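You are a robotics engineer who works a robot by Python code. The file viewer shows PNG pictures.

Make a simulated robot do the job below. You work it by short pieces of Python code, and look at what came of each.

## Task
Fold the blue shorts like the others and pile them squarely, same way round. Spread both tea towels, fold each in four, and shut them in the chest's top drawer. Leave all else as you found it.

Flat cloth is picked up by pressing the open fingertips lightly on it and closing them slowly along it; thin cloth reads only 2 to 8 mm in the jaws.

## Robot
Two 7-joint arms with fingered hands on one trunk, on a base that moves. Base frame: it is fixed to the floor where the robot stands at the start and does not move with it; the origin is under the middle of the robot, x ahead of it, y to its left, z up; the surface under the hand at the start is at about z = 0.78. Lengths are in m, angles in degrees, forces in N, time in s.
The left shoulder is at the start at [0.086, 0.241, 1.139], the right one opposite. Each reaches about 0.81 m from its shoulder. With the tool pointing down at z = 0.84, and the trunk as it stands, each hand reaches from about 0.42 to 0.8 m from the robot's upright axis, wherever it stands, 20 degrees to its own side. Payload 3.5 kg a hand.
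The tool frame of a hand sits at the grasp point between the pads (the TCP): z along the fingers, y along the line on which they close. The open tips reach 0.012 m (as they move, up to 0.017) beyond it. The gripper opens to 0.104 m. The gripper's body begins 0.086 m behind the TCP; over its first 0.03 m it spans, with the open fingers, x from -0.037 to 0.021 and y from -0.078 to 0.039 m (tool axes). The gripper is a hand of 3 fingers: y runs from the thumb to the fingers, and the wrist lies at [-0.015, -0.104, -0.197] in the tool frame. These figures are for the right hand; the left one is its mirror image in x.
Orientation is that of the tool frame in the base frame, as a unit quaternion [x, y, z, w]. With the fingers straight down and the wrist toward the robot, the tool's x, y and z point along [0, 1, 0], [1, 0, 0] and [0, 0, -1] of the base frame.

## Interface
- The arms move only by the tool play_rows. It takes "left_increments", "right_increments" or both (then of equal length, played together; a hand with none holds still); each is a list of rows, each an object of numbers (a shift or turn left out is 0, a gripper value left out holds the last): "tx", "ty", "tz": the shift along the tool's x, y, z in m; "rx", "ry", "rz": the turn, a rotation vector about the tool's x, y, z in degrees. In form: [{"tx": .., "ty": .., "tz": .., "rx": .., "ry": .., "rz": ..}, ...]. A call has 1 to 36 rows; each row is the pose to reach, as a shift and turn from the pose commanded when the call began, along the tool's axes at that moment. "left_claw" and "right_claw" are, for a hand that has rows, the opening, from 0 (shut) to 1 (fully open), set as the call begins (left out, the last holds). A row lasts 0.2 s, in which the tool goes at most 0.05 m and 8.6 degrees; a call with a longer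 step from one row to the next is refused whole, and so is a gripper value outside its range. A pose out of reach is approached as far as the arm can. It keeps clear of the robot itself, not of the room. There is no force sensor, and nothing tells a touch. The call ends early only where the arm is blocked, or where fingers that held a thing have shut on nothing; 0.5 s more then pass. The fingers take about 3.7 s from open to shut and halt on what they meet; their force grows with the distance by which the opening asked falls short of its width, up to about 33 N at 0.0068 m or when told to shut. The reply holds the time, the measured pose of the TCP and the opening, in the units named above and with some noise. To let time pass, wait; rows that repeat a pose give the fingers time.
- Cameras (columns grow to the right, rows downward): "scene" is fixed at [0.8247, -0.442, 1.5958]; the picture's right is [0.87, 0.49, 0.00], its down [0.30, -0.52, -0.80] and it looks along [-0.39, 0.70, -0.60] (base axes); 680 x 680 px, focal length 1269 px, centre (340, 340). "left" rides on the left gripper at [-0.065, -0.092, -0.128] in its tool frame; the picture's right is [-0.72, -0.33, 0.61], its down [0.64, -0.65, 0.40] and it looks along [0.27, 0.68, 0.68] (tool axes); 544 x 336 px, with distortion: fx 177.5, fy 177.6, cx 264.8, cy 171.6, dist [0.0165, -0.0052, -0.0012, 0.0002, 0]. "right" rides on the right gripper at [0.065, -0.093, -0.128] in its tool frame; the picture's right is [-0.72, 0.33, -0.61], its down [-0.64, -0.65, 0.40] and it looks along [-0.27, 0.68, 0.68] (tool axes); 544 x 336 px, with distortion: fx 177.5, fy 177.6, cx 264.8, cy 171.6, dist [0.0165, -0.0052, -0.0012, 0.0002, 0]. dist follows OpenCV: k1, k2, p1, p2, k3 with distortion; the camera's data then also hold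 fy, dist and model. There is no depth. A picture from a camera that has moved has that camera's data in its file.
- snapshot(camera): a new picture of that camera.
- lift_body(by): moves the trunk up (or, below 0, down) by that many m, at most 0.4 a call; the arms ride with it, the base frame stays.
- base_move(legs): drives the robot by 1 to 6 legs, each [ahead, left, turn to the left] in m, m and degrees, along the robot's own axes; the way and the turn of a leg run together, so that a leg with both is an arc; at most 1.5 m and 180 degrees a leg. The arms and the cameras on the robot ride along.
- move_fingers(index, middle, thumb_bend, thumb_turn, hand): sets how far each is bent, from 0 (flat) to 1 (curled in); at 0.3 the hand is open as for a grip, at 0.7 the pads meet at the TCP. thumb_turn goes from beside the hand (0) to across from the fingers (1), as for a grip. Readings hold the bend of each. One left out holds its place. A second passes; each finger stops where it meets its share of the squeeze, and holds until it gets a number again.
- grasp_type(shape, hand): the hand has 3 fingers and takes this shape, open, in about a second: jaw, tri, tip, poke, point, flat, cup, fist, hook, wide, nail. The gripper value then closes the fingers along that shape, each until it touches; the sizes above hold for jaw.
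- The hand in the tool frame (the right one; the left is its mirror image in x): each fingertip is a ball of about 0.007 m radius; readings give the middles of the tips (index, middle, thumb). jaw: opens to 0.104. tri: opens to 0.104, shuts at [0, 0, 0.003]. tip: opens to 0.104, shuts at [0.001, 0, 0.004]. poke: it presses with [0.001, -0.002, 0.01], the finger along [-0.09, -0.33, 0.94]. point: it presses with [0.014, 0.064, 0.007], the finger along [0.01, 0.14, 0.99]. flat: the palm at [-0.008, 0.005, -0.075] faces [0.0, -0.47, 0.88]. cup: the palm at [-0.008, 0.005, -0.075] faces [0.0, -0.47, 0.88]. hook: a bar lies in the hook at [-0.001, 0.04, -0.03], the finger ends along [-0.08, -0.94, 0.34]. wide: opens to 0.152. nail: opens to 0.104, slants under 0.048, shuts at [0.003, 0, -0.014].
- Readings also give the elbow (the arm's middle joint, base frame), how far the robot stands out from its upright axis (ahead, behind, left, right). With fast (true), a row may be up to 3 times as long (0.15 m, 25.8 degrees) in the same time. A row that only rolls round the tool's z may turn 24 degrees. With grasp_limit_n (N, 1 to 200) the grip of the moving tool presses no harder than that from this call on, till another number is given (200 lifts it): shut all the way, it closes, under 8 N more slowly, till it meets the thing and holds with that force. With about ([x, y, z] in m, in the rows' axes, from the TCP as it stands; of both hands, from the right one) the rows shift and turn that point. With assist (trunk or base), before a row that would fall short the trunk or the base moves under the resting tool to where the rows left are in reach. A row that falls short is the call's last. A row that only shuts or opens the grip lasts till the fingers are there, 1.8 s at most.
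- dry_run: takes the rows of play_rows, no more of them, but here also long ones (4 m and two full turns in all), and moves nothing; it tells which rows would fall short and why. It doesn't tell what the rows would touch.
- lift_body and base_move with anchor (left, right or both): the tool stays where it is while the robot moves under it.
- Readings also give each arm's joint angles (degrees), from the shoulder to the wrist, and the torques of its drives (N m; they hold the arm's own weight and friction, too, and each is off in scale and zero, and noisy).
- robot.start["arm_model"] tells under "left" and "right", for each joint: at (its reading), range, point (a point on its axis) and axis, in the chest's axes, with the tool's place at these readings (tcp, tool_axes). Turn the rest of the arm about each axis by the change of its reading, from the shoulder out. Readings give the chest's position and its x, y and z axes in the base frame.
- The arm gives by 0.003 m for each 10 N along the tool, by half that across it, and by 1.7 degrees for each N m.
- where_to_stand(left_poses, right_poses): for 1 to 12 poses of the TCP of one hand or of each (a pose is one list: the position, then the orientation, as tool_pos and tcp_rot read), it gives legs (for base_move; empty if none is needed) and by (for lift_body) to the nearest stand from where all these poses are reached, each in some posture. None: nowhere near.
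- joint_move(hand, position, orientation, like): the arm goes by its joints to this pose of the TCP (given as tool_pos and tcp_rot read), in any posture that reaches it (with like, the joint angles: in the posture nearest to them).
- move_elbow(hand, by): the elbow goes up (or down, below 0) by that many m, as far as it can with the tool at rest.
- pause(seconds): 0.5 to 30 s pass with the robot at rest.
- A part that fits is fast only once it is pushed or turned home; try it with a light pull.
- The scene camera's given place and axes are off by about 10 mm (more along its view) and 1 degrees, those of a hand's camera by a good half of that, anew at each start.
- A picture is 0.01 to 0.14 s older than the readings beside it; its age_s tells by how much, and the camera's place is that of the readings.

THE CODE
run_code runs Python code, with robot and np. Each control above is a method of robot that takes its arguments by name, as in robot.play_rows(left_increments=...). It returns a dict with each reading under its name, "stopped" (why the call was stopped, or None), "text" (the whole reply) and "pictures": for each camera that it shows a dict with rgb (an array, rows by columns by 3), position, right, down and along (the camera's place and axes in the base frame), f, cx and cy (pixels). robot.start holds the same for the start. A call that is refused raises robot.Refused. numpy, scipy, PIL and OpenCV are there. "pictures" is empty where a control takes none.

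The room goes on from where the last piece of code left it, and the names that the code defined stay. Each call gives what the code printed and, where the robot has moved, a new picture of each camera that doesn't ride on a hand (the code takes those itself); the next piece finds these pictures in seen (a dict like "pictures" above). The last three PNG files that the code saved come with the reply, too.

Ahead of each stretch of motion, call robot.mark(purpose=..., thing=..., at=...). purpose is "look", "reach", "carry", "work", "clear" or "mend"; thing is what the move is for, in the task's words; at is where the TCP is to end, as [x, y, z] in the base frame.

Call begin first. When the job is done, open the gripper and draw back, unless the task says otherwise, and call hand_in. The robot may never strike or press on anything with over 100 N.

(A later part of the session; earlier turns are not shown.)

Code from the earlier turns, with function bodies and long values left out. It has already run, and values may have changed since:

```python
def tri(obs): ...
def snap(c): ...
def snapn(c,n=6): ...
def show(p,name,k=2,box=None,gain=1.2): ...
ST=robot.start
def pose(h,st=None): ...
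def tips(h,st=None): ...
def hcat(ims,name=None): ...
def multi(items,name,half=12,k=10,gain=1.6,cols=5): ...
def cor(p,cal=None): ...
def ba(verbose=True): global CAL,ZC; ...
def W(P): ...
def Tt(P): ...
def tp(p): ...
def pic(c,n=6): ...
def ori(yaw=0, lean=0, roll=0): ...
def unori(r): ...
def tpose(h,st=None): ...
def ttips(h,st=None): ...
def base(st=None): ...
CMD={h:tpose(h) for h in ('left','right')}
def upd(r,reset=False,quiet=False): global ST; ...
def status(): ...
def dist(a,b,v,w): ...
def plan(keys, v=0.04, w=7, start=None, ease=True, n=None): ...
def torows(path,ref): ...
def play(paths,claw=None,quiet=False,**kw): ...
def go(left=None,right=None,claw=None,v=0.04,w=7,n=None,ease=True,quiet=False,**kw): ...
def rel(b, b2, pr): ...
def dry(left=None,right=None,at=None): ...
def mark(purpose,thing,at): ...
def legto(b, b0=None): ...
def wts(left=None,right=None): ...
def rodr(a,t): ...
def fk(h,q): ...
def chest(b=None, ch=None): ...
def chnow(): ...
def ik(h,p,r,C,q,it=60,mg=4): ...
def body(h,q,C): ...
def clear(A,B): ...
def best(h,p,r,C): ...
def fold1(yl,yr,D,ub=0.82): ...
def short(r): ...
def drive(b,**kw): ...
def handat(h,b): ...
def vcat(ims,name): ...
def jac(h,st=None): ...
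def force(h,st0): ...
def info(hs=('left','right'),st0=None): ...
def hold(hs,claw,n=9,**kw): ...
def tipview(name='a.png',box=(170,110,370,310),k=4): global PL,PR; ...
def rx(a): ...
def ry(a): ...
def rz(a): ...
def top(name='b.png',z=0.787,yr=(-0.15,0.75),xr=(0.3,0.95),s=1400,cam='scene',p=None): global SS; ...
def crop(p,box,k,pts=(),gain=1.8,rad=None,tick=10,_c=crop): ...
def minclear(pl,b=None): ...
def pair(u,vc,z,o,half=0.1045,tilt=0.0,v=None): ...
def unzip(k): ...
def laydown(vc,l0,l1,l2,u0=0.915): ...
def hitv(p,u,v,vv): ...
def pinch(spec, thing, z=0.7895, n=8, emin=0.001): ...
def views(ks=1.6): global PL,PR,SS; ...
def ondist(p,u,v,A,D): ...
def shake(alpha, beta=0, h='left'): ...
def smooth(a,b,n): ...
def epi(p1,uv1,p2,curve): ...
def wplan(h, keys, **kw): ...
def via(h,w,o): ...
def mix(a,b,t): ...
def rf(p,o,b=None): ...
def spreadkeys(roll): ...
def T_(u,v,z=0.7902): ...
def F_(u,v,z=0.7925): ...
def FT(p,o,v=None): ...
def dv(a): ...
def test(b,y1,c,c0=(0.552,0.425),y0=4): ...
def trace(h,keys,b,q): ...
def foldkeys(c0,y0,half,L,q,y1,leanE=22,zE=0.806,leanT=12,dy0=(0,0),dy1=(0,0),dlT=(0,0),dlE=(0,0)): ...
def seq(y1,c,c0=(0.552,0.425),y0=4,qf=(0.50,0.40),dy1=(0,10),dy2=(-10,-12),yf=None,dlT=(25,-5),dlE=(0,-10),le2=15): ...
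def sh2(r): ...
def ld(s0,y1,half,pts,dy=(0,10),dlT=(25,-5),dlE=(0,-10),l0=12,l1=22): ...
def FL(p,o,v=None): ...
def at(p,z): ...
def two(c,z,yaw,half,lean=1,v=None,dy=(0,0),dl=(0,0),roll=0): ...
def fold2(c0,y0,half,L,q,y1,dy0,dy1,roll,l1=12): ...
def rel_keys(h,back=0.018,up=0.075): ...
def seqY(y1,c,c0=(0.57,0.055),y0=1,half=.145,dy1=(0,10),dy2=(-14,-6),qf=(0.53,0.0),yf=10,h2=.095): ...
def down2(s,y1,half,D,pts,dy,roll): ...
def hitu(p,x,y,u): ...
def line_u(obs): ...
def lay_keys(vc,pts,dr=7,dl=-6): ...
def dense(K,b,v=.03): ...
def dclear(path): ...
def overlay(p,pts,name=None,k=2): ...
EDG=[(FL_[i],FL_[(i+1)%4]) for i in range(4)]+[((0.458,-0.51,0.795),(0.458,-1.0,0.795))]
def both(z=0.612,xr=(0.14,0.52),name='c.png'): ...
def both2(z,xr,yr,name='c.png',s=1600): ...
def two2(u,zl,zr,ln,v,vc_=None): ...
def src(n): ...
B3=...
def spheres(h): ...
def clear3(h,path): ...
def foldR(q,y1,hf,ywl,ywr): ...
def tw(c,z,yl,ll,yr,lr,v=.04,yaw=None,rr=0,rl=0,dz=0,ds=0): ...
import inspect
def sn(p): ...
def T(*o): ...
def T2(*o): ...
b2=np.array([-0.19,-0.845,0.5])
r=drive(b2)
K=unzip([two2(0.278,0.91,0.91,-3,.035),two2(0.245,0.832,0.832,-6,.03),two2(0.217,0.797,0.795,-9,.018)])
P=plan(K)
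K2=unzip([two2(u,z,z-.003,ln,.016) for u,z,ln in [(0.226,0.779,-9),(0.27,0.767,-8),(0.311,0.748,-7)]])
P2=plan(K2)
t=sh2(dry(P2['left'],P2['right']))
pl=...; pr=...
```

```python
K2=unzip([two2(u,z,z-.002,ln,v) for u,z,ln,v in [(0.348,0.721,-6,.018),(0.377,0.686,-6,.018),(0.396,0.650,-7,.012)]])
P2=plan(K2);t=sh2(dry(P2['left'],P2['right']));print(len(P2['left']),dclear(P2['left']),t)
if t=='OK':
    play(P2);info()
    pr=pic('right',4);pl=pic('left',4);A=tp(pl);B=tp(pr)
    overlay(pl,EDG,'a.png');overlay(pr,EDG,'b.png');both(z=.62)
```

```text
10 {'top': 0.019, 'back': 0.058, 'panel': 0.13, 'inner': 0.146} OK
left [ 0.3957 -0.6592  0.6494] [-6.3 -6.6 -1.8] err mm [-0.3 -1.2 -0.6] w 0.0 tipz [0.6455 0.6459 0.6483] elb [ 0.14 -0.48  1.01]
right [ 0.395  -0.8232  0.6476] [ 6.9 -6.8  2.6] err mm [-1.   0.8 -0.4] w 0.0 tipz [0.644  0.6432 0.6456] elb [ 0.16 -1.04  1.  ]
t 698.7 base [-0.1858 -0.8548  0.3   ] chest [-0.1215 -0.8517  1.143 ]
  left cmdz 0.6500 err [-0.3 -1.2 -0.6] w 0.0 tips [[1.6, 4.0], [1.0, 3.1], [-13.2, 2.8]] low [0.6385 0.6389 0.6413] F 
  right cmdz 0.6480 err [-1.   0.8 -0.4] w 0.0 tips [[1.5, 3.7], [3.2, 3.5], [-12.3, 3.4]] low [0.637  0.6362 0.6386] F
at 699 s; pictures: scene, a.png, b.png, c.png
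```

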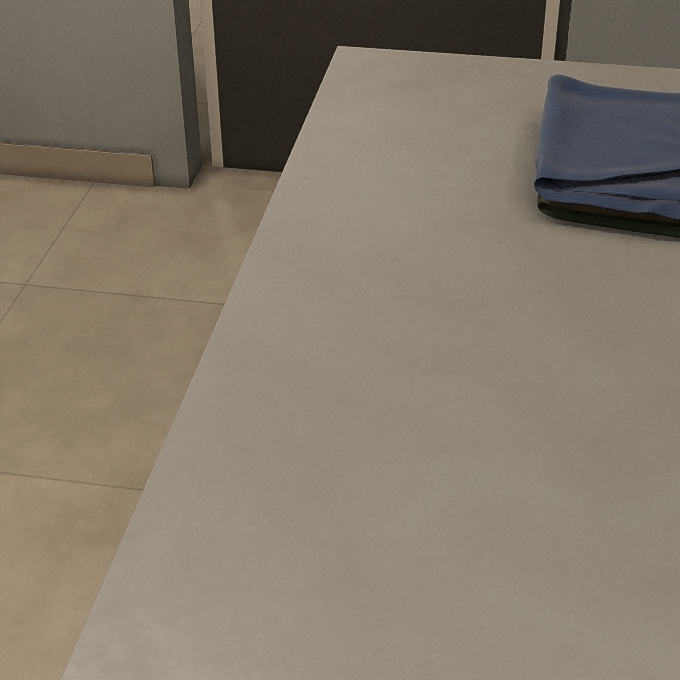

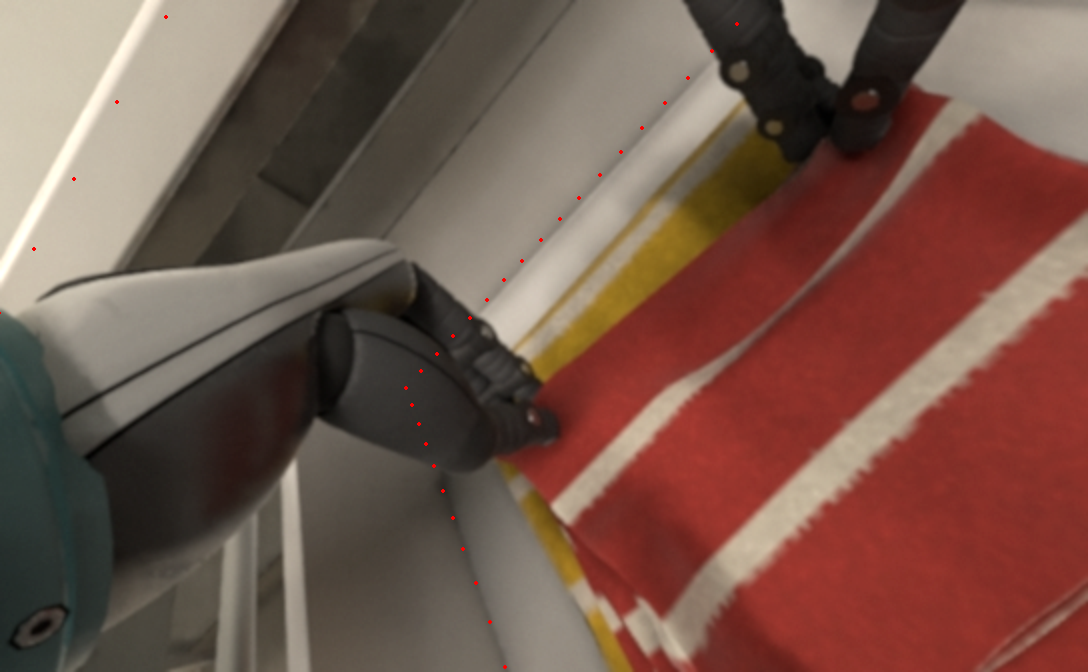

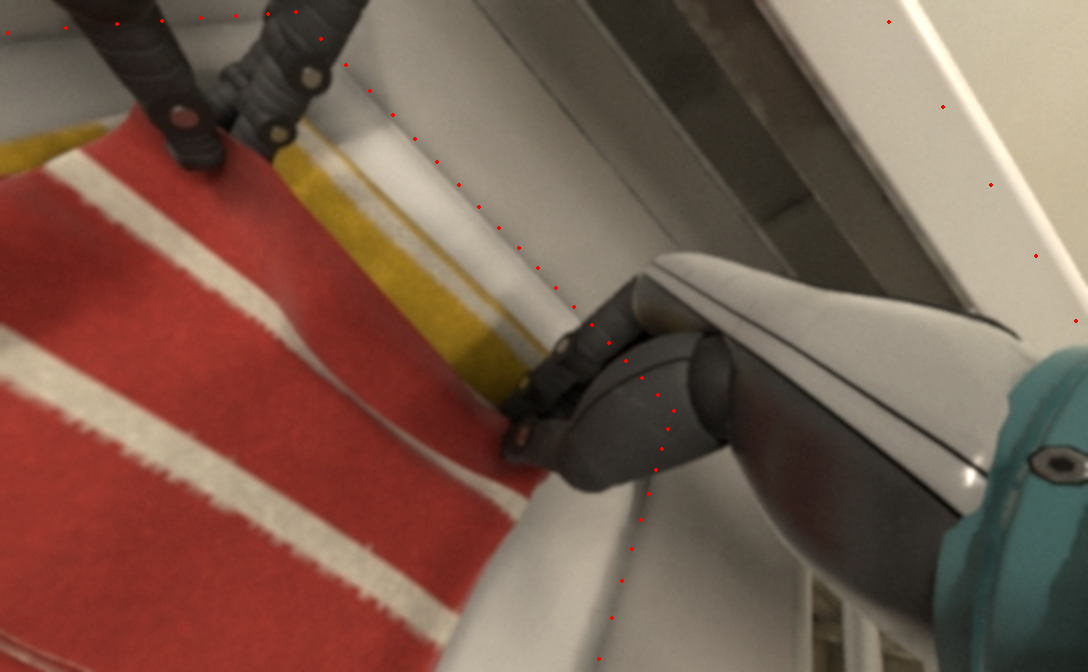

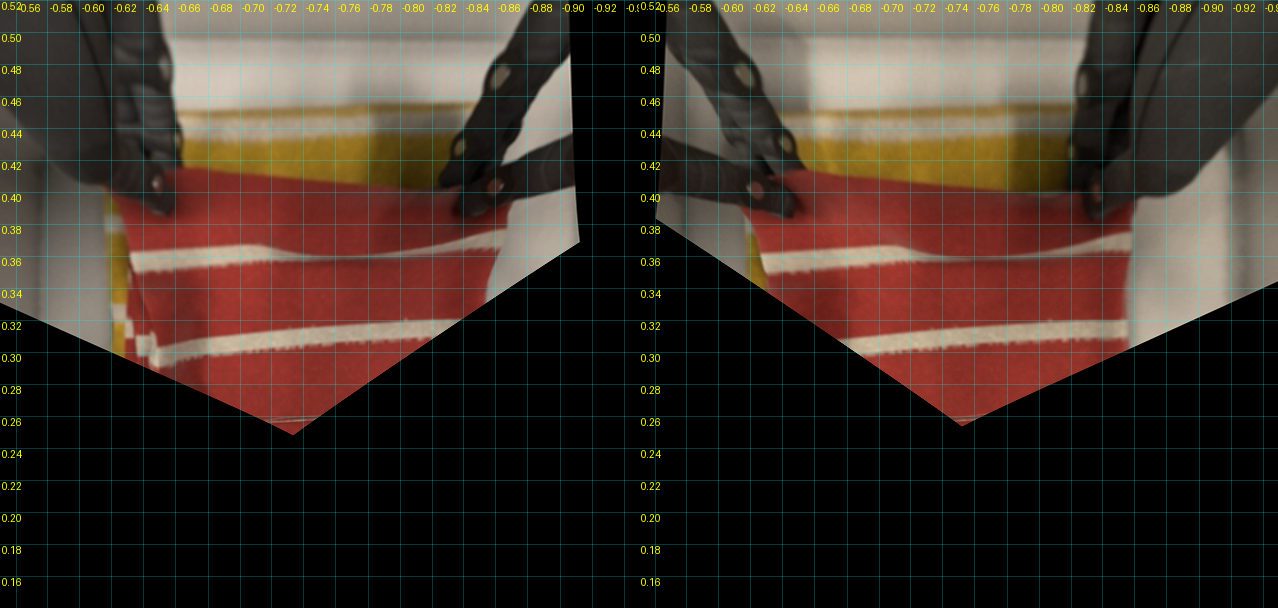

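```python
K2=unzip([two2(0.403,0.650,0.647,-6,.0015),two2(0.398,0.674,0.672,1,.008),two2(0.357,0.72,0.72,0,.03),two2(0.30,0.81,0.81,-2,.04)])
P2=plan(K2,w=4);t=sh2(dry(P2['left'],P2['right']));print(len(P2['left']),dclear(P2['left']),t)
if t=='OK' and dclear(P2['left'])['top']>0.008:
    mark('clear','red tea towel',K2['left'][-1][0]);play(P2,claw={'left':.42,'right':.42});info()
    pr=pic('right',6);pl=pic('left',6);A=tp(pl);B=tp(pr)
    overlay(pl,[],'a.png');overlay(pr,[],'b.png');both(z=.618)
```

```text
15 {'top': 0.014, 'back': 0.052, 'panel': 0.13, 'inner': 0.154} OK
left [ 0.2999 -0.6591  0.8106] [-6.2 -1.9 -2.2] err mm [-0.1 -1.1  0.6] w 0.0437 tipz [0.8063 0.805  0.8091] elb [ 0.09 -0.38  1.08]
right [ 0.3001 -0.8247  0.8105] [ 6.9 -1.9  2.1] err mm [ 0.1 -0.7  0.5] w 0.0442 tipz [0.8061 0.8054 0.8083] elb [ 0.19 -1.13  1.07]
t 702.1 base [-0.1858 -0.8548  0.3   ] chest [-0.121  -0.8518  1.1414]
  left cmdz 0.8100 err [-0.1 -1.1  0.6] w 0.0437 tips [[28.8, 3.6], [28.8, 4.2], [-29.7, 2.5]] low [0.7993 0.798  0.8021] F 
  right cmdz 0.8100 err [ 0.1 -0.7  0.5] w 0.0442 tips [[28.6, 3.7], [28.9, 3.7], [-29.7, 3.2]] low [0.7991 0.7984 0.8013] F
at 702 s; pictures: scene, a.png, b.png, c.png
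```

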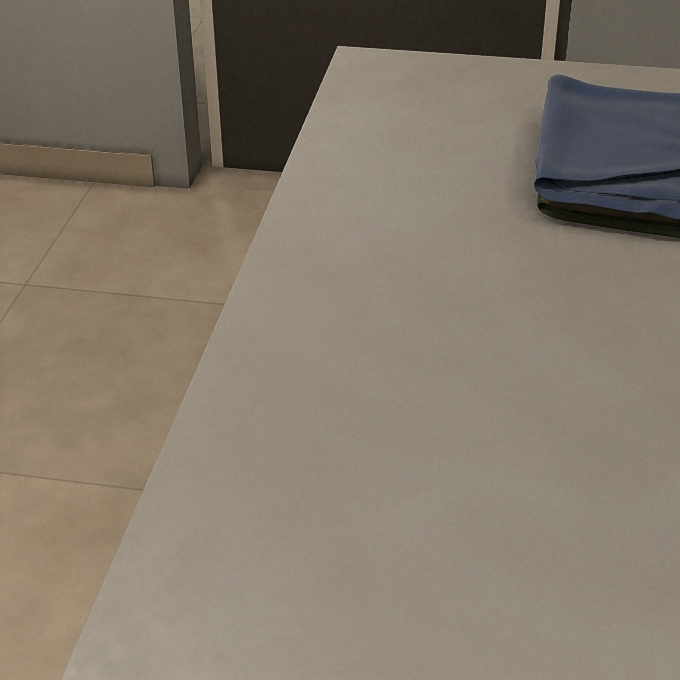

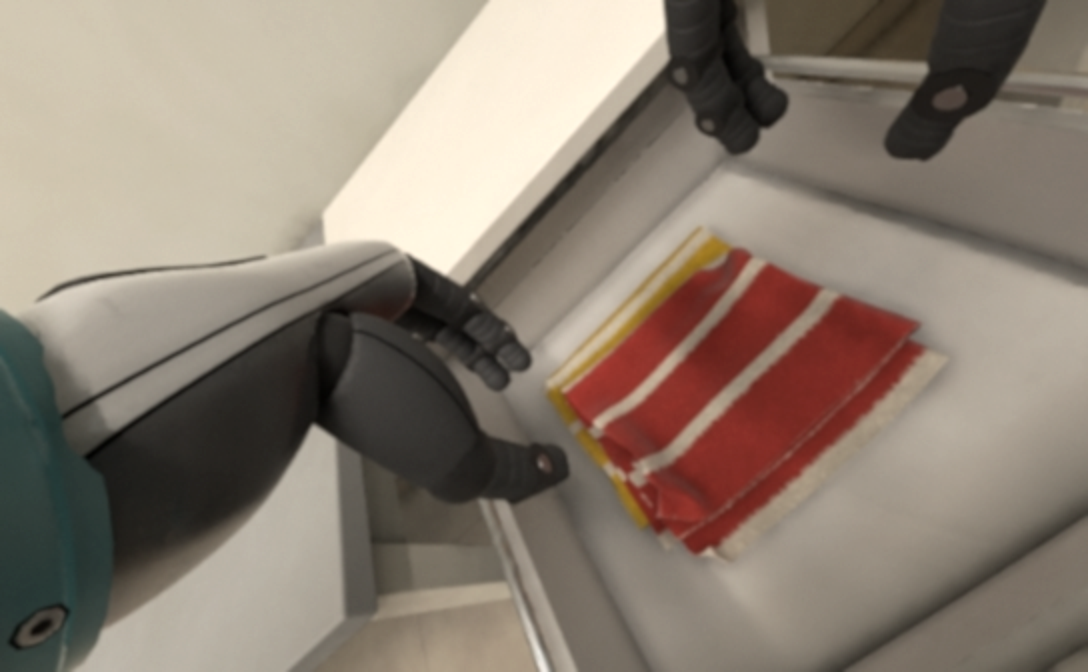

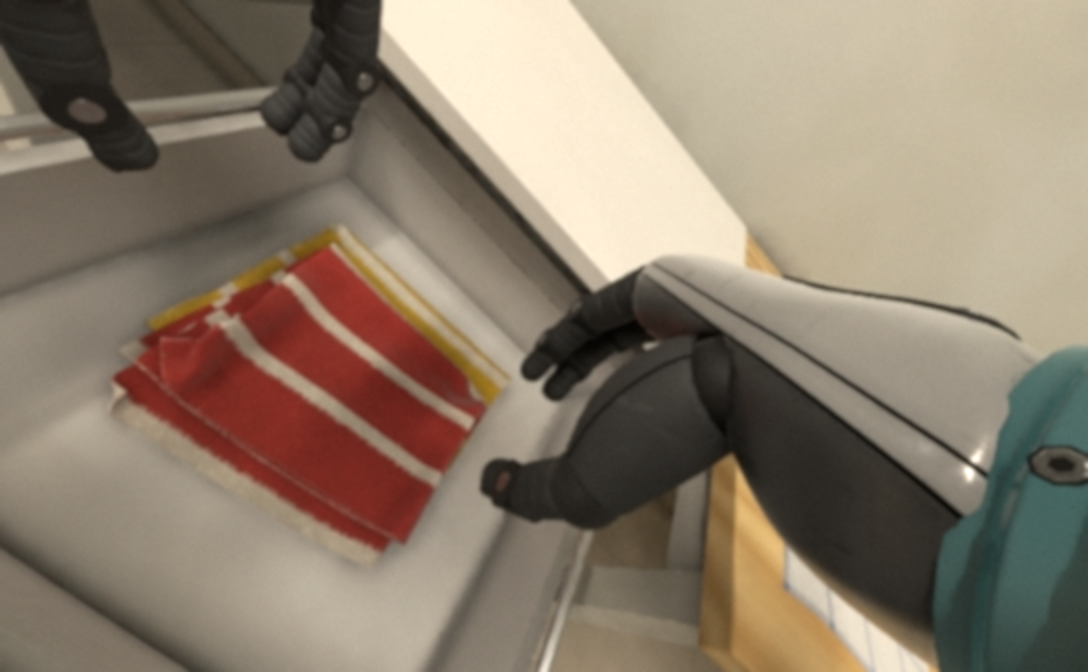

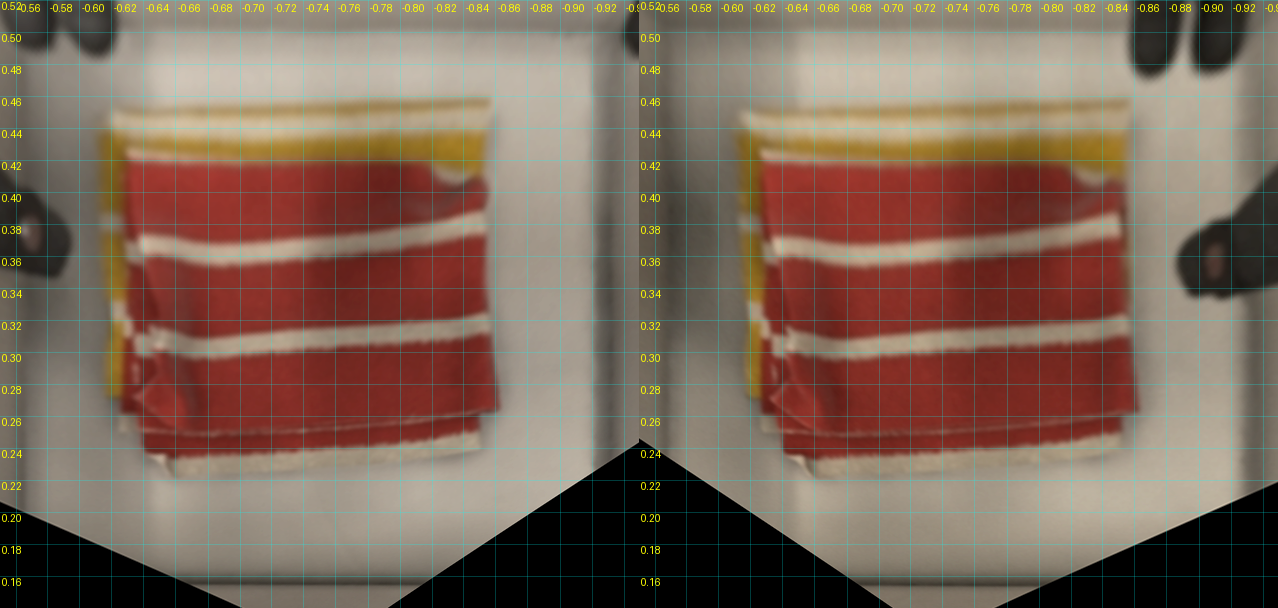

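```python
pr=pic('right',12);pl=pic('left',12)
crop(pl,(265,100,485,295),5,gain=1.7).save('a.png');crop(pr,(45,100,265,295),5,gain=1.7).save('b.png')
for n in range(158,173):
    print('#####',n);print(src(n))
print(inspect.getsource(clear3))
```

```text
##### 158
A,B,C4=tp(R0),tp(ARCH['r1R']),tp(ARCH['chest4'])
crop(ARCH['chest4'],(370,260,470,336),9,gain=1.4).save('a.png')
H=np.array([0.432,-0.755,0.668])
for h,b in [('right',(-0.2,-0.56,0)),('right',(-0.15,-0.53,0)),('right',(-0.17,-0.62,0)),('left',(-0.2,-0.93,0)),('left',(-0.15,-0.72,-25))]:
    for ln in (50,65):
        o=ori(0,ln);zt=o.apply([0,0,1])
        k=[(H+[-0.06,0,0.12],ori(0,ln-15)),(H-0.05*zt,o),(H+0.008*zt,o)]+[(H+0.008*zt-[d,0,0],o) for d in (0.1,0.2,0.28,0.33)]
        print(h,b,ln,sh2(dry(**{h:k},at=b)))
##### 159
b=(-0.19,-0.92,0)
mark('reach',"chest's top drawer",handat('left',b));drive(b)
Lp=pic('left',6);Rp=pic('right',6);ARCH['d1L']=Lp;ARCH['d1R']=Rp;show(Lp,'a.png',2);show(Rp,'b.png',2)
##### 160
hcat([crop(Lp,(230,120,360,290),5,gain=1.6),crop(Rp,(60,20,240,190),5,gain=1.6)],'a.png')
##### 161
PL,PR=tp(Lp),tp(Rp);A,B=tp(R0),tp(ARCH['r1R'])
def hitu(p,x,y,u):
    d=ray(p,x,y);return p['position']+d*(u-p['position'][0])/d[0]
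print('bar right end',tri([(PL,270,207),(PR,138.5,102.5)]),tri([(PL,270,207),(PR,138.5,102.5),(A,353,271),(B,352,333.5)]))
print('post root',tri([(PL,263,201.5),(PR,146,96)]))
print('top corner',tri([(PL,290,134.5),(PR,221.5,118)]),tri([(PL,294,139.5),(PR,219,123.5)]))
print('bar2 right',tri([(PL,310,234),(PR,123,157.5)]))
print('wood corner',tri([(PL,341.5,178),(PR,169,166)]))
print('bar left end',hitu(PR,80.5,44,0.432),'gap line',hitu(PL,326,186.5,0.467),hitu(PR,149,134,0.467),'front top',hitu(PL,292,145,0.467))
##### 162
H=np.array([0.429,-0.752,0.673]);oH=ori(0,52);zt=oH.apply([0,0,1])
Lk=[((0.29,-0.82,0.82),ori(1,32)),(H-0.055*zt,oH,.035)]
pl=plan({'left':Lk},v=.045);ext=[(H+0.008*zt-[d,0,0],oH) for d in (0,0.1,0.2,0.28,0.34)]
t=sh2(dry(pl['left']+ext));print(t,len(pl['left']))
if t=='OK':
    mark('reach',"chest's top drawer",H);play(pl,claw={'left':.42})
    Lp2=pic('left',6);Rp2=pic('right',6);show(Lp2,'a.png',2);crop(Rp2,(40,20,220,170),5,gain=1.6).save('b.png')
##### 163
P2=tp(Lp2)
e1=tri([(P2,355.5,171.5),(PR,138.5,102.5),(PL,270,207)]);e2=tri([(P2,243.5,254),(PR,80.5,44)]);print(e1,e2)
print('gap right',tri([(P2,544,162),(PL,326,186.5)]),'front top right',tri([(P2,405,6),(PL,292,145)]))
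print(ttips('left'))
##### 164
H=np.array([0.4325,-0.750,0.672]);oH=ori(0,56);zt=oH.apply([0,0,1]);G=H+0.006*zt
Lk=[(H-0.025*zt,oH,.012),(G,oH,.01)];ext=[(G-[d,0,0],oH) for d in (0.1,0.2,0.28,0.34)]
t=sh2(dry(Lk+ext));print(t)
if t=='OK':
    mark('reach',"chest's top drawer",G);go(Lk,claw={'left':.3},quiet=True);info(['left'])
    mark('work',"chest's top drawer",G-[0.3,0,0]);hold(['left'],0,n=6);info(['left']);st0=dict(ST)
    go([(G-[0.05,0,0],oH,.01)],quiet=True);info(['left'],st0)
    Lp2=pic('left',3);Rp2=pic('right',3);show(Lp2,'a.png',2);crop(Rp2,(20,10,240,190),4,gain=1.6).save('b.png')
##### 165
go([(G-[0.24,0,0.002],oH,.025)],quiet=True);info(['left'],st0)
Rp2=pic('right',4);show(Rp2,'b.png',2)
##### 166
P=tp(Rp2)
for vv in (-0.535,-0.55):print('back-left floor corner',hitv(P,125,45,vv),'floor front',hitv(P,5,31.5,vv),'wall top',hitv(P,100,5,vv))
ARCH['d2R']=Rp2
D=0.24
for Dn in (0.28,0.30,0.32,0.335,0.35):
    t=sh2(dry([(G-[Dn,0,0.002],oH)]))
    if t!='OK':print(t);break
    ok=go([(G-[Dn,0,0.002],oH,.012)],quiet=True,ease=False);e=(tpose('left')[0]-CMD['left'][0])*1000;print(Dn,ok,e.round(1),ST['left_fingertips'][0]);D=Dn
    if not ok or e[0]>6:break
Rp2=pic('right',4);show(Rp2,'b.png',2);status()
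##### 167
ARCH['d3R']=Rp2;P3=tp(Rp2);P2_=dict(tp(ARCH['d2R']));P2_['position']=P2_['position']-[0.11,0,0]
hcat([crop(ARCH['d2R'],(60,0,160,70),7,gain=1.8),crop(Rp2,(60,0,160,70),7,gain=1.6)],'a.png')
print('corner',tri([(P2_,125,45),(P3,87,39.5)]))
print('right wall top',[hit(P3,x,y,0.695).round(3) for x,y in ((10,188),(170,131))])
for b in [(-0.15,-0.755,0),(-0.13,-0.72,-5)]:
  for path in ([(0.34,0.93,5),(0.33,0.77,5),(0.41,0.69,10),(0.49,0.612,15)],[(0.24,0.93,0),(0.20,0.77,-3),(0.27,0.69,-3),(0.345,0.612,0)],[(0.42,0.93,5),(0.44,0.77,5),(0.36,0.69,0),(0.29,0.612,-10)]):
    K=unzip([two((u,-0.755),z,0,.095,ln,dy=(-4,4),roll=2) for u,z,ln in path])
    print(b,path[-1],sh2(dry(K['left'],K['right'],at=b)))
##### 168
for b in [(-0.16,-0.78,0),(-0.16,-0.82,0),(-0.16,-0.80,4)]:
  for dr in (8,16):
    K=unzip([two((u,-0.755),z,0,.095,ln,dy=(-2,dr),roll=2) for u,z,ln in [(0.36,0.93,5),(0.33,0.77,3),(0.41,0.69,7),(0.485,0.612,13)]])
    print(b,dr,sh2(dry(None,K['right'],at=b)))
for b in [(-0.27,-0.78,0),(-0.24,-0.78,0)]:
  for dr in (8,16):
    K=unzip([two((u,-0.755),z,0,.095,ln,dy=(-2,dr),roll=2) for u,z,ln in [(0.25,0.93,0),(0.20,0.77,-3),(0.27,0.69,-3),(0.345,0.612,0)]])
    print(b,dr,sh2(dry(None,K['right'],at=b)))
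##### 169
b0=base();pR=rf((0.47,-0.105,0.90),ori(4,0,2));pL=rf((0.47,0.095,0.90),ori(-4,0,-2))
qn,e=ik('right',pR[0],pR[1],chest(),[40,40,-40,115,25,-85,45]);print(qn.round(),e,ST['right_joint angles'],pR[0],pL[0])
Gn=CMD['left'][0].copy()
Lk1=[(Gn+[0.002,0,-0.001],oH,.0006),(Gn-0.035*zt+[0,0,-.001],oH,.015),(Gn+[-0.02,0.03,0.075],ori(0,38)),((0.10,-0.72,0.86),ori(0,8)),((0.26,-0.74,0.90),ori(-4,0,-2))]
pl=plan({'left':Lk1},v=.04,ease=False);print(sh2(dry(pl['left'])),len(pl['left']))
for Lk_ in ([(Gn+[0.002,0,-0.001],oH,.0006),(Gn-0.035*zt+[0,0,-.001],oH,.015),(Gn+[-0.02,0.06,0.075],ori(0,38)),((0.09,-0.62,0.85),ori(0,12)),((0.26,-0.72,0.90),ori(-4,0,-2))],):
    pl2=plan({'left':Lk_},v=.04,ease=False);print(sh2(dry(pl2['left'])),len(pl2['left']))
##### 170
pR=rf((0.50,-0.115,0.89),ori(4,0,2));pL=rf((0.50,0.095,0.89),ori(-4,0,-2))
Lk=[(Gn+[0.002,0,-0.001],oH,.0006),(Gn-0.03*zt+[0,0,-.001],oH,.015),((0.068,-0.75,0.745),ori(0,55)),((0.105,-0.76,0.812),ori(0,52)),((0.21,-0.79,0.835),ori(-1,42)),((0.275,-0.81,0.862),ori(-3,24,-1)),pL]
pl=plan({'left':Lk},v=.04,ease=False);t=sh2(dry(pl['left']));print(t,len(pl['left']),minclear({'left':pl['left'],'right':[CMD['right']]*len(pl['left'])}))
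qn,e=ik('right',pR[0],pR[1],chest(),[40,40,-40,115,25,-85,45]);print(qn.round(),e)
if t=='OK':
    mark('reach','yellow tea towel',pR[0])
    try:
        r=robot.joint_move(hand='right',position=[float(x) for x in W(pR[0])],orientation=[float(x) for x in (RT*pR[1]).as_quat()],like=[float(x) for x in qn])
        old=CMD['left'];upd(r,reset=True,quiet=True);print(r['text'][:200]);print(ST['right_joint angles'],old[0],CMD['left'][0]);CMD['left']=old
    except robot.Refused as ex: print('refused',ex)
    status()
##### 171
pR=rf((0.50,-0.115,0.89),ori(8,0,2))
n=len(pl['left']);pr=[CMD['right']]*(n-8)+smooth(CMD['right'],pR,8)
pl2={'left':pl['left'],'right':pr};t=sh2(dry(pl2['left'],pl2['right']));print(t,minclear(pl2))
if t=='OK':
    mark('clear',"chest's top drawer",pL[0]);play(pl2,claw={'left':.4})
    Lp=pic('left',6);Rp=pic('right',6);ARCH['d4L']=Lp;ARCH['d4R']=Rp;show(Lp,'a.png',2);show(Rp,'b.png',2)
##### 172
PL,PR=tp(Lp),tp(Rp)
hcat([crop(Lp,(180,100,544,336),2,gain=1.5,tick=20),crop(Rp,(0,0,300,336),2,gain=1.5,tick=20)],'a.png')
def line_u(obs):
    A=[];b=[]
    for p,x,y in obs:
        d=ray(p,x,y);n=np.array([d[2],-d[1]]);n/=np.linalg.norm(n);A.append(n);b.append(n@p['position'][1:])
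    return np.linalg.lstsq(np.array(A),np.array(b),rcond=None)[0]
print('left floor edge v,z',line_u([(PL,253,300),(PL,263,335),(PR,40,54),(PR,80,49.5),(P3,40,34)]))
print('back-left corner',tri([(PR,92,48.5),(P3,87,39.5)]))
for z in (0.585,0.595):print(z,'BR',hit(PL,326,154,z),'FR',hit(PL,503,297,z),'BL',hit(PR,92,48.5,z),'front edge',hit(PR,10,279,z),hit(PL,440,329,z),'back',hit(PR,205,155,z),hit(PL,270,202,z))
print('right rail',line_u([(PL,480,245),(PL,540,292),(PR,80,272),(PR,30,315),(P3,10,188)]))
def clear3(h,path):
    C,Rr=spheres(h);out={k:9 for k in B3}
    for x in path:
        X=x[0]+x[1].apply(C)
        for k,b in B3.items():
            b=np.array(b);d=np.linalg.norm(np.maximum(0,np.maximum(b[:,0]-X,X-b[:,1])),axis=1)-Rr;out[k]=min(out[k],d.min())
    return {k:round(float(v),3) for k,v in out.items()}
at 702 s; pictures: a.png, b.png
```

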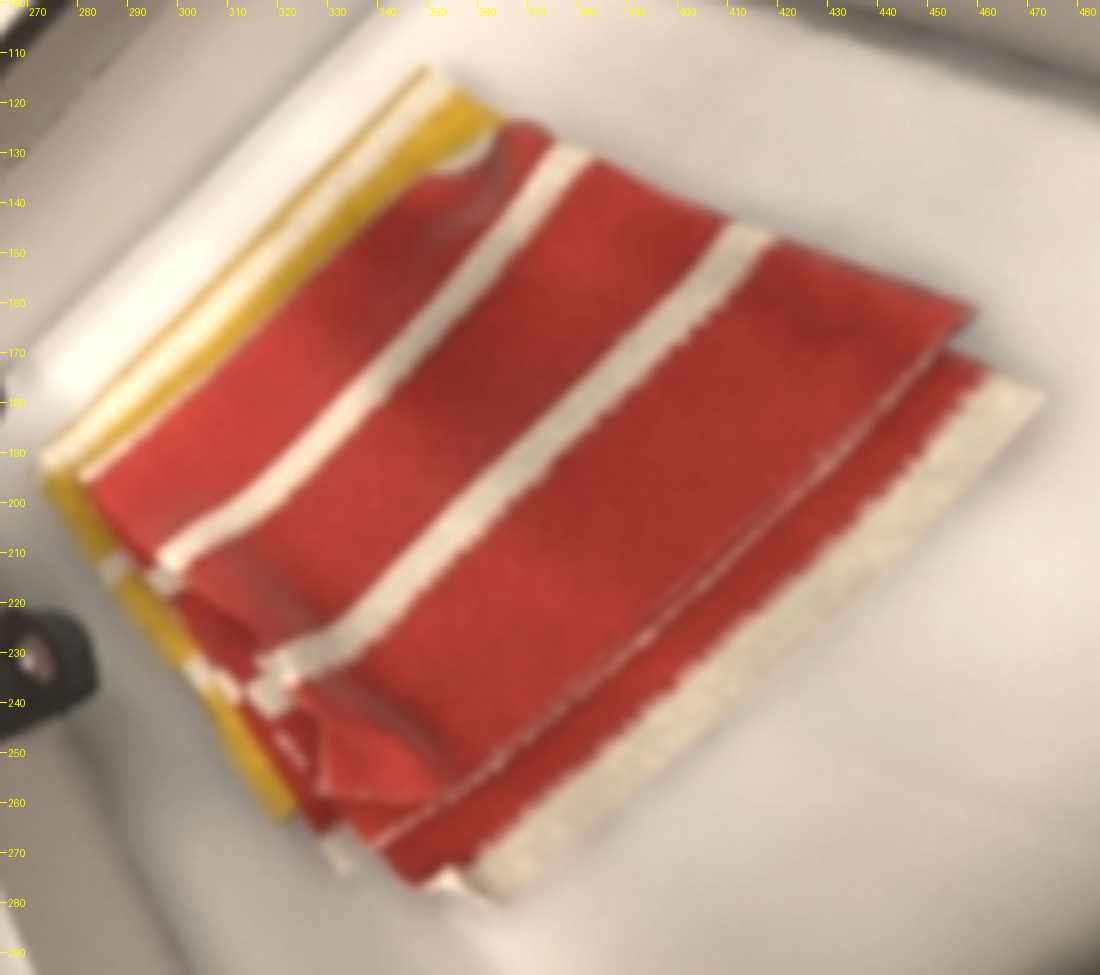

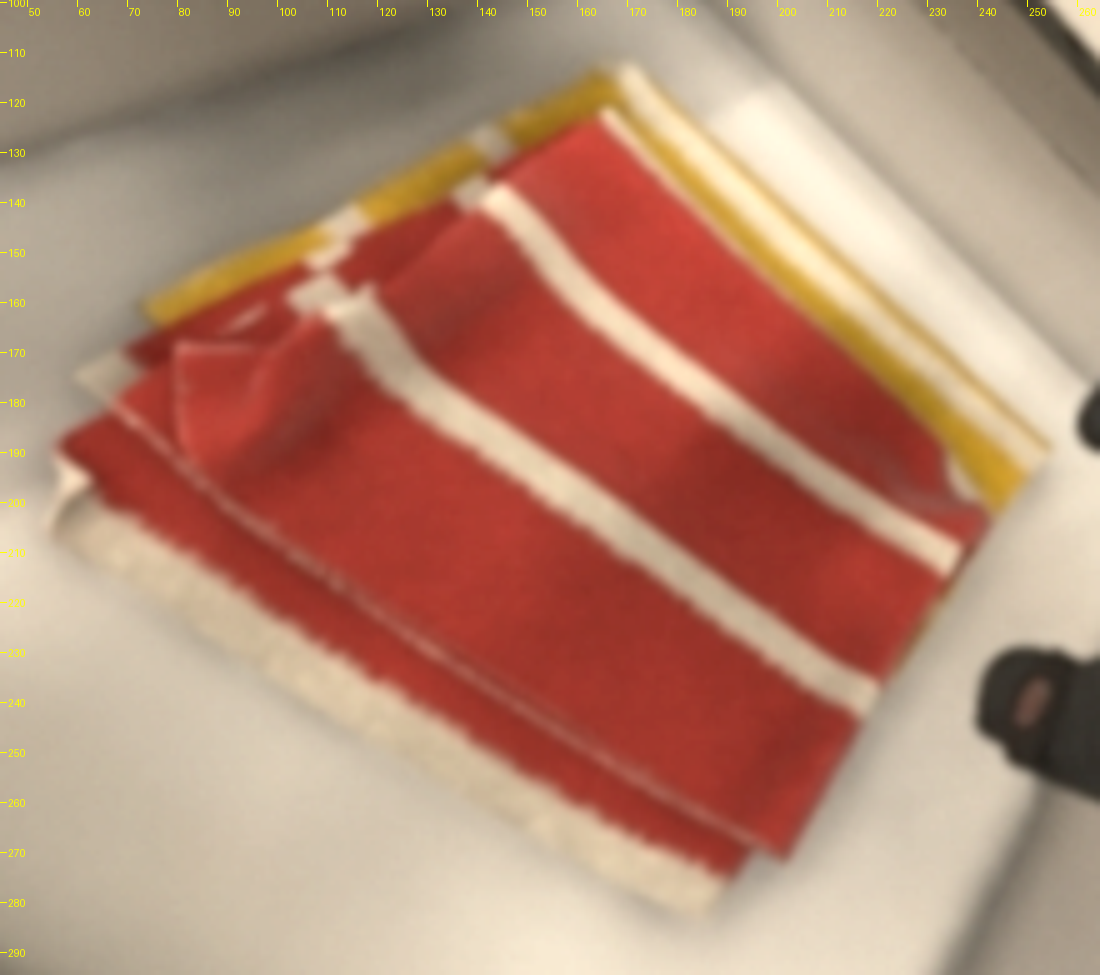

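```python
print(B3); print(ST['left_joint angles'],ST['right_joint angles'])
oH=ori(0,56);zt=oH.apply([0,0,1])
for vh in (-0.75,-0.73,-0.715):
    H=np.array([0.083,vh,0.672]);G=H+0.006*zt
    Lk=[((0.225,-0.675,0.83),ori(-4,28)),((0.115,vh+.01,0.815),ori(0,50)),((0.066,vh,0.75),ori(0,55),.03),(H-0.03*zt,oH,.02),(G,oH,.01)]
    Rk=[((0.29,-0.90,0.86),ori(4,2)),((0.28,-0.97,0.90),ori(2,5)),((0.275,-1.0,0.915),ori(0,7)),((0.272,-1.008,0.92),ori(0,8)),((0.27,-1.01,0.92),ori(0,8))]
    P=plan({'left':Lk,'right':Rk});ext=[(G+[x,0,0],oH) for x in (0.05,0.12,0.2,0.28,0.352)]
    print(vh,len(P['left']),minclear(P),clear3('left',P['left']),sh2(dry(P['left']+ext,P['right']+[P['right'][-1]]*5)))
```

```text
{'panel': ((0.115, 0.137), (-0.99, -0.51), (0.57, 0.771)), 'inner': ((0.137, 0.157), (-0.95, -0.55), (0.6, 0.705)), 'lwall': ((0.137, 0.5), (-0.568, -0.53), (0.6, 0.725)), 'rwall': ((0.137, 0.5), (-0.975, -0.935), (0.6, 0.725)), 'top': ((0.456, 0.93), (-1.0, -0.51), (0.772, 0.797)), 'table': ((0.305, 1.0), (-0.455, 1.17), (0.74, 0.78))}
[83.3, 54.6, -96.1, 121.8, 36.5, -63.7, 75.5] [88.7, 13.0, -101.5, 103.2, -140.8, 77.2, -85.8]
-0.75 19 0.022 {'panel': 0.002, 'inner': 0.024, 'lwall': 0.116, 'rwall': 0.173, 'top': 0.115, 'table': 0.195} l row 8, 9, 10, 11, 12, 13, 14, 15, 16, 17, 18, 19, 20, 21, 22, 23, 24 (row 8: the arm would meet the robot's b
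-0.73 19 0.022 {'panel': 0.002, 'inner': 0.024, 'lwall': 0.116, 'rwall': 0.192, 'top': 0.115, 'table': 0.195} l row 8, 9, 10, 11, 14, 15, 16, 17, 18, 19, 20, 21, 22, 23, 24 (row 8: the arm would meet the robot's body; sho
-0.715 19 0.022 {'panel': 0.002, 'inner': 0.024, 'lwall': 0.116, 'rwall': 0.206, 'top': 0.115, 'table': 0.196} l row 14, 15, 16, 17, 18, 19, 20, 21, 22, 23, 24 (row 14: the arm would meet the robot's body; short by 0.016 m
at 702 s; pictures: scene
```

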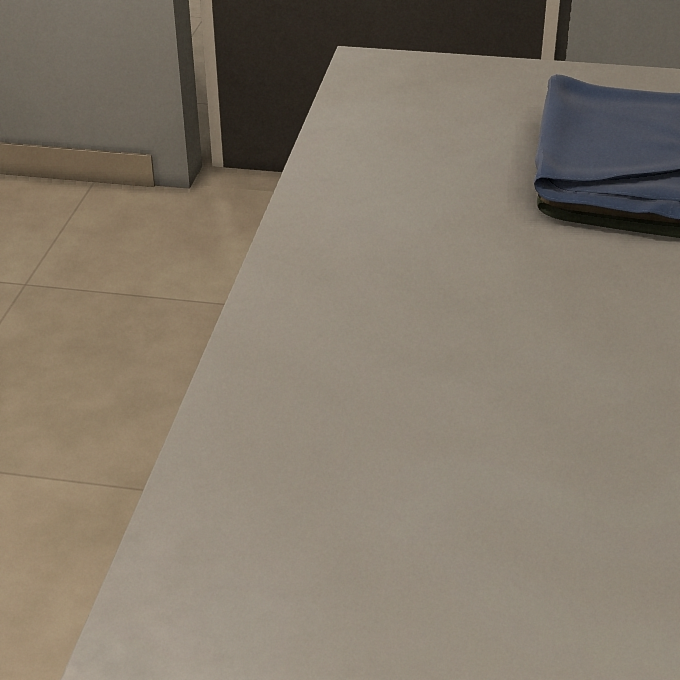

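```python
for b in [(-0.19,-0.92,0),(-0.21,-0.92,0),(-0.20,-0.94,0)]:
  for vh in (-0.75,-0.735):
    H=np.array([0.083,vh,0.672]);G=H+0.005*zt
    st={h:rel(base(),b,CMD[h]) for h in CMD}
    Lk=[((0.22,vh+.01,0.835),ori(-3,30)),((0.108,vh,0.822),ori(0,50)),((0.058,vh,0.752),ori(0,55),.03),(H-0.035*zt,oH,.02),(G,oH,.01)]
    Rk=[((0.28,-0.95,0.86),ori(4,2)),((0.27,-1.02,0.90),ori(2,5)),((0.265,-1.05,0.915),ori(0,7)),((0.262,-1.058,0.92),ori(0,8)),((0.26,-1.06,0.92),ori(0,8))]
    P=plan({'left':Lk,'right':Rk},start=st);ext=[(G+[x,0,0],oH) for x in (0.05,0.12,0.2,0.28,0.352)]
    print(b,vh,len(P['left']),sh2(dry(P['left']+ext,P['right']+[P['right'][-1]]*5,at=b)))
print([clear3('left',[x])['panel'] for x in P['left']])
```

```text
(-0.19, -0.92, 0) -0.75 19 l row 6 (row 6: joint 4 at its end (1 is at the shoulder); short by 0.021 m and 5.0 degrees
(-0.19, -0.92, 0) -0.735 19 l row 6, 7, 8 (row 6: joint 4 at its end (1 is at the shoulder); short by 0.03 m and 7.0 degrees
(-0.21, -0.92, 0) -0.75 19 OK
(-0.21, -0.92, 0) -0.735 19 OK
(-0.2, -0.94, 0) -0.75 19 OK
(-0.2, -0.94, 0) -0.735 19 OK
[0.116, 0.112, 0.102, 0.087, 0.071, 0.05, 0.031, 0.029, 0.038, 0.039, 0.033, 0.034, 0.036, 0.036, 0.035, 0.029, 0.019, 0.009, 0.003]
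at 702 s; pictures: scene
```

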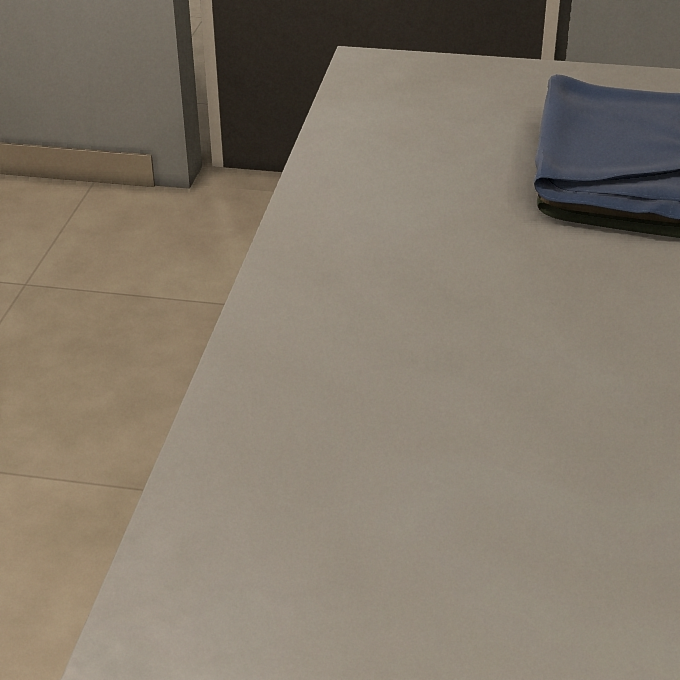

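```python
vh=-0.748;H=np.array([0.083,vh,0.672]);G=H+0.005*zt
mark('reach',"chest's top drawer",G)
r=drive(np.array([-0.215,-0.93,0.]));print(r['stopped'],base())
Lk=[((0.195,vh+.008,0.838),ori(-3,30)),((0.10,vh,0.82),ori(0,50)),((0.056,vh,0.752),ori(0,55),.03),(H-0.04*zt,oH,.02)]
Rk=[((0.26,-0.95,0.85),ori(5,1)),((0.25,-1.01,0.89),ori(2,4)),((0.245,-1.04,0.908),ori(0,7)),((0.243,-1.045,0.912),ori(0,8))]
P=plan({'left':Lk,'right':Rk});ext=[(G+[x,0,0],oH) for x in (0,0.05,0.12,0.2,0.28,0.355)]
t=sh2(dry(P['left']+ext,P['right']+[P['right'][-1]]*6));print(len(P['left']),minclear(P),clear3('left',P['left']),t)
if t=='OK':
    play(P,claw={'left':.34});info(['left'])
    pr=pic('right',4);pl=pic('left',4);A=tp(pl);B=tp(pr)
    E2=[((0.083,-0.665,0.672),(0.083,-0.835,0.672))]
    overlay(pl,E2,'a.png');overlay(pr,E2,'b.png')
```

```text
left [ 0.2718 -0.7348  0.8098] [-6.6 -2.  -2.2] err mm [0. 0. 0.] w 0.0437 tipz [0.8054 0.8041 0.8084] elb [ 0.06 -0.46  1.08]
right [ 0.2709 -0.9008  0.8102] [ 6.7 -2.   2. ] err mm [0. 0. 0.] w 0.0442 tipz [0.8057 0.8051 0.808 ] elb [ 0.16 -1.21  1.07]
t 703.6 base [-0.2171 -0.9268 -0.3   ] chest [-0.1501 -0.9249  1.1414]
clock: 703.6
None [-0.2171 -0.9268 -0.3   ]
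15 0.019 {'panel': 0.031, 'inner': 0.064, 'lwall': 0.177, 'rwall': 0.189, 'top': 0.14, 'table': 0.271} l row 5, 6, 7, 8, 9 (row 5: joint 4 at its end (1 is at the shoulder); short by 0.006 m and 2.0 degrees
at 704 s; pictures: scene
```

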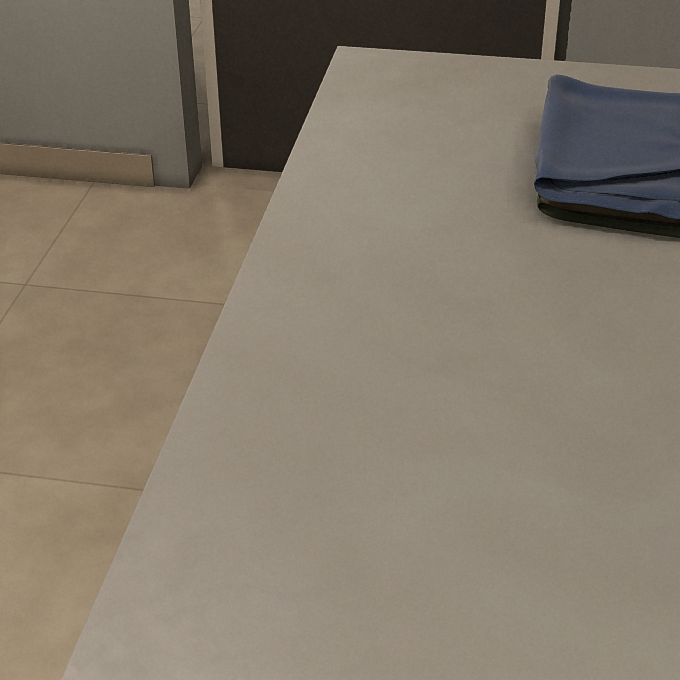

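```python
best=None
for k1,k2 in [(((0.215,-0.765,0.822),36),((0.105,-0.76,0.812),53)),(((0.225,-0.775,0.82),40),((0.108,-0.77,0.81),54)),(((0.235,-0.78,0.815),42),((0.11,-0.775,0.808),55))]:
    Lk=[(k1[0],ori(-2,k1[1])),(k2[0],ori(0,k2[1])),((0.060,vh,0.748),ori(0,56),.03),(H-0.04*zt,oH,.02)]
    P=plan({'left':Lk,'right':Rk})
    t=sh2(dry(P['left']+ext,P['right']+[P['right'][-1]]*6));print(len(P['left']),minclear(P),clear3('left',P['left']),t)
    if t=='OK' and clear3('left',P['left'])['panel']>0.012: best=P;break
if best:
    play(best,claw={'left':.34});info(['left'])
    pr=pic('right',4);pl=pic('left',4);A=tp(pl);B=tp(pr)
    E2=[((0.083,-0.665,0.672),(0.083,-0.835,0.672))]
    overlay(pl,E2,'a.png');overlay(pr,E2,'b.png')
```

```text
16 0.012 {'panel': 0.017, 'inner': 0.064, 'lwall': 0.179, 'rwall': 0.173, 'top': 0.136, 'table': 0.273} OK
left [ 0.0502 -0.7483  0.694 ] [ 0.  56.1  0.2] err mm [ 0.4 -0.3 -0.4] w 0.037 tipz [0.7129 0.7133 0.6706] elb [-0.13 -0.51  0.89]
right [ 0.2429 -1.0454  0.9125] [-0.   7.8 -0. ] err mm [-0.1 -0.4  0.5] w 0.0442 tipz [0.9127 0.9128 0.9053] elb [ 0.12 -1.34  1.13]
t 707.2 base [-0.2173 -0.9272 -0.3   ] chest [-0.1504 -0.9255  1.1412]
  left cmdz 0.6944 err [ 0.4 -0.3 -0.4] w 0.037 tips [[25.5, 4.0], [25.3, 3.1], [-26.6, 2.3]] low [0.7059 0.7063 0.6636] F
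at 707 s; pictures: scene, a.png, b.png
```

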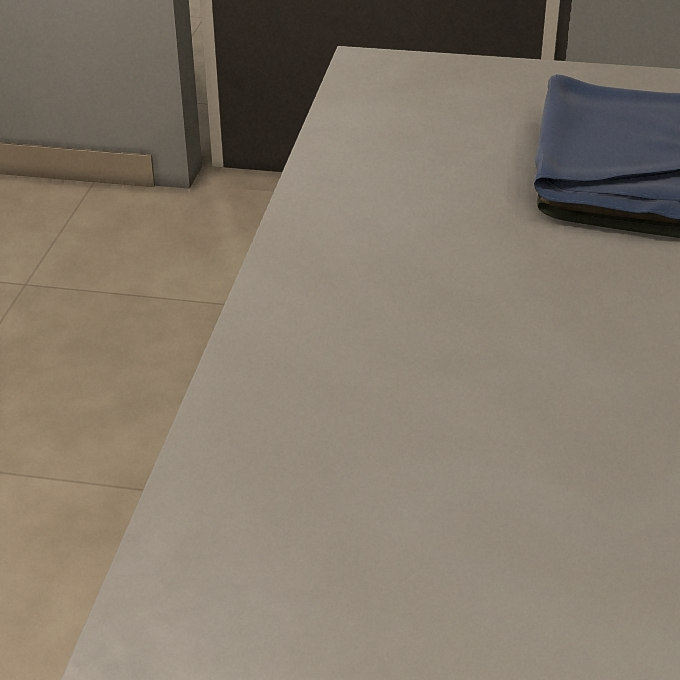

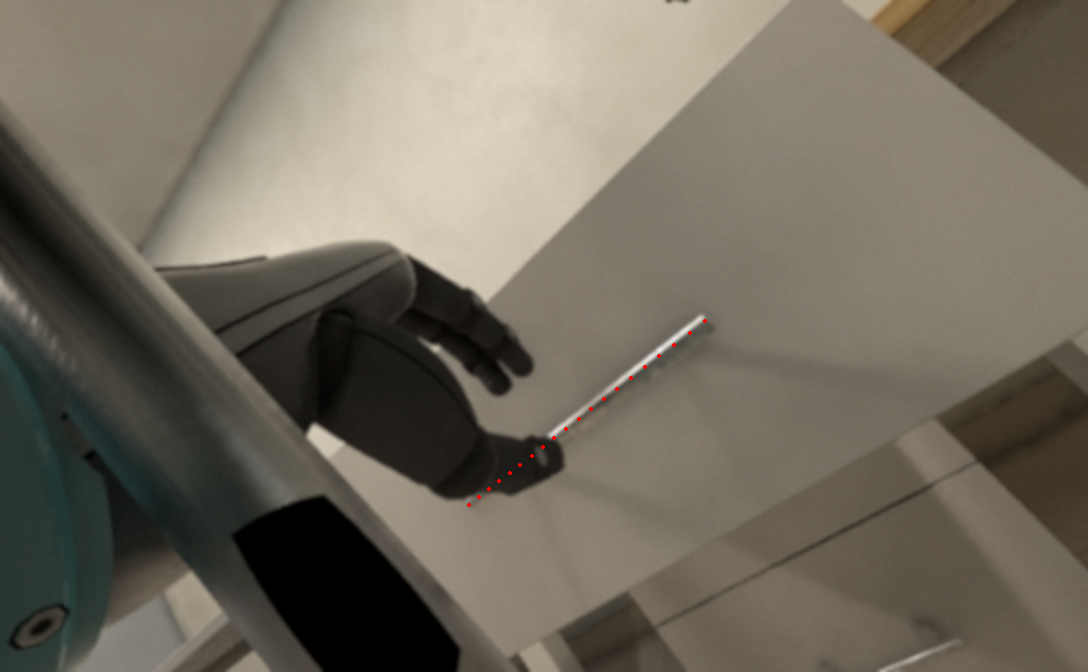

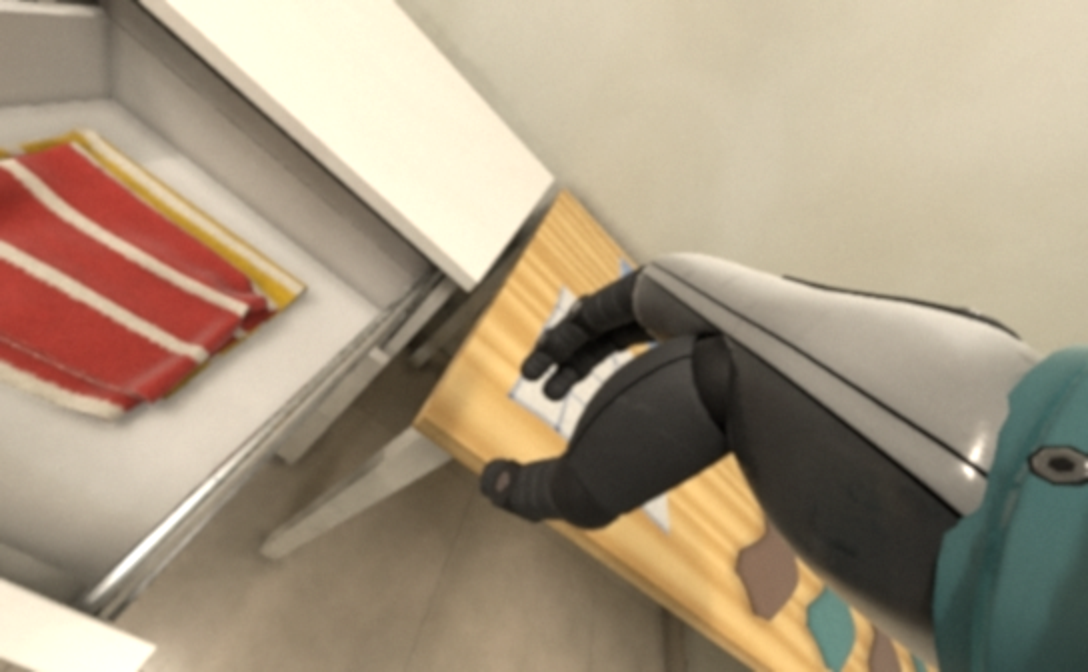

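```python
Lk=[(G,oH,.012)]
t=sh2(dry(Lk+ext));print(t)
if t=='OK':
    go(Lk,quiet=True);info(['left'])
    mark('work',"chest's top drawer",G+[0.35,0,0]);hold(['left'],0,n=6);info(['left']);st0=dict(ST)
    ok=go([(G+[0.06,0,0],oH,.014),(G+[0.26,0,0],oH,.022),(G+[0.315,0,0],oH,.012)],quiet=True);print(ok);info(['left'],st0)
    pr=pic('right',4);pl=pic('left',4);overlay(pl,[],'a.png');overlay(pr,[],'b.png')
```

```text
OK
  left cmdz 0.6692 err [0.3 0.1 0.2] w 0.037 tips [[25.5, 4.0], [25.3, 3.1], [-26.6, 2.3]] low [0.6813 0.6817 0.639 ] F 
  left cmdz 0.6692 err [ 3.   0.7 -3.1] w 0.003 tips [[6.5, 2.9], [4.6, 3.4], [-7.1, 1.2]] low [0.6628 0.661  0.6525] F 
True
  left cmdz 0.6692 err [-3.7 -0.7 -5.1] w 0.0003 tips [[-1.3, 2.1], [-2.0, -0.2], [-7.2, 1.3]] low [0.6548 0.6556 0.6504] F [-44.1   4.4   5.4]
at 716 s; pictures: scene, a.png, b.png
```

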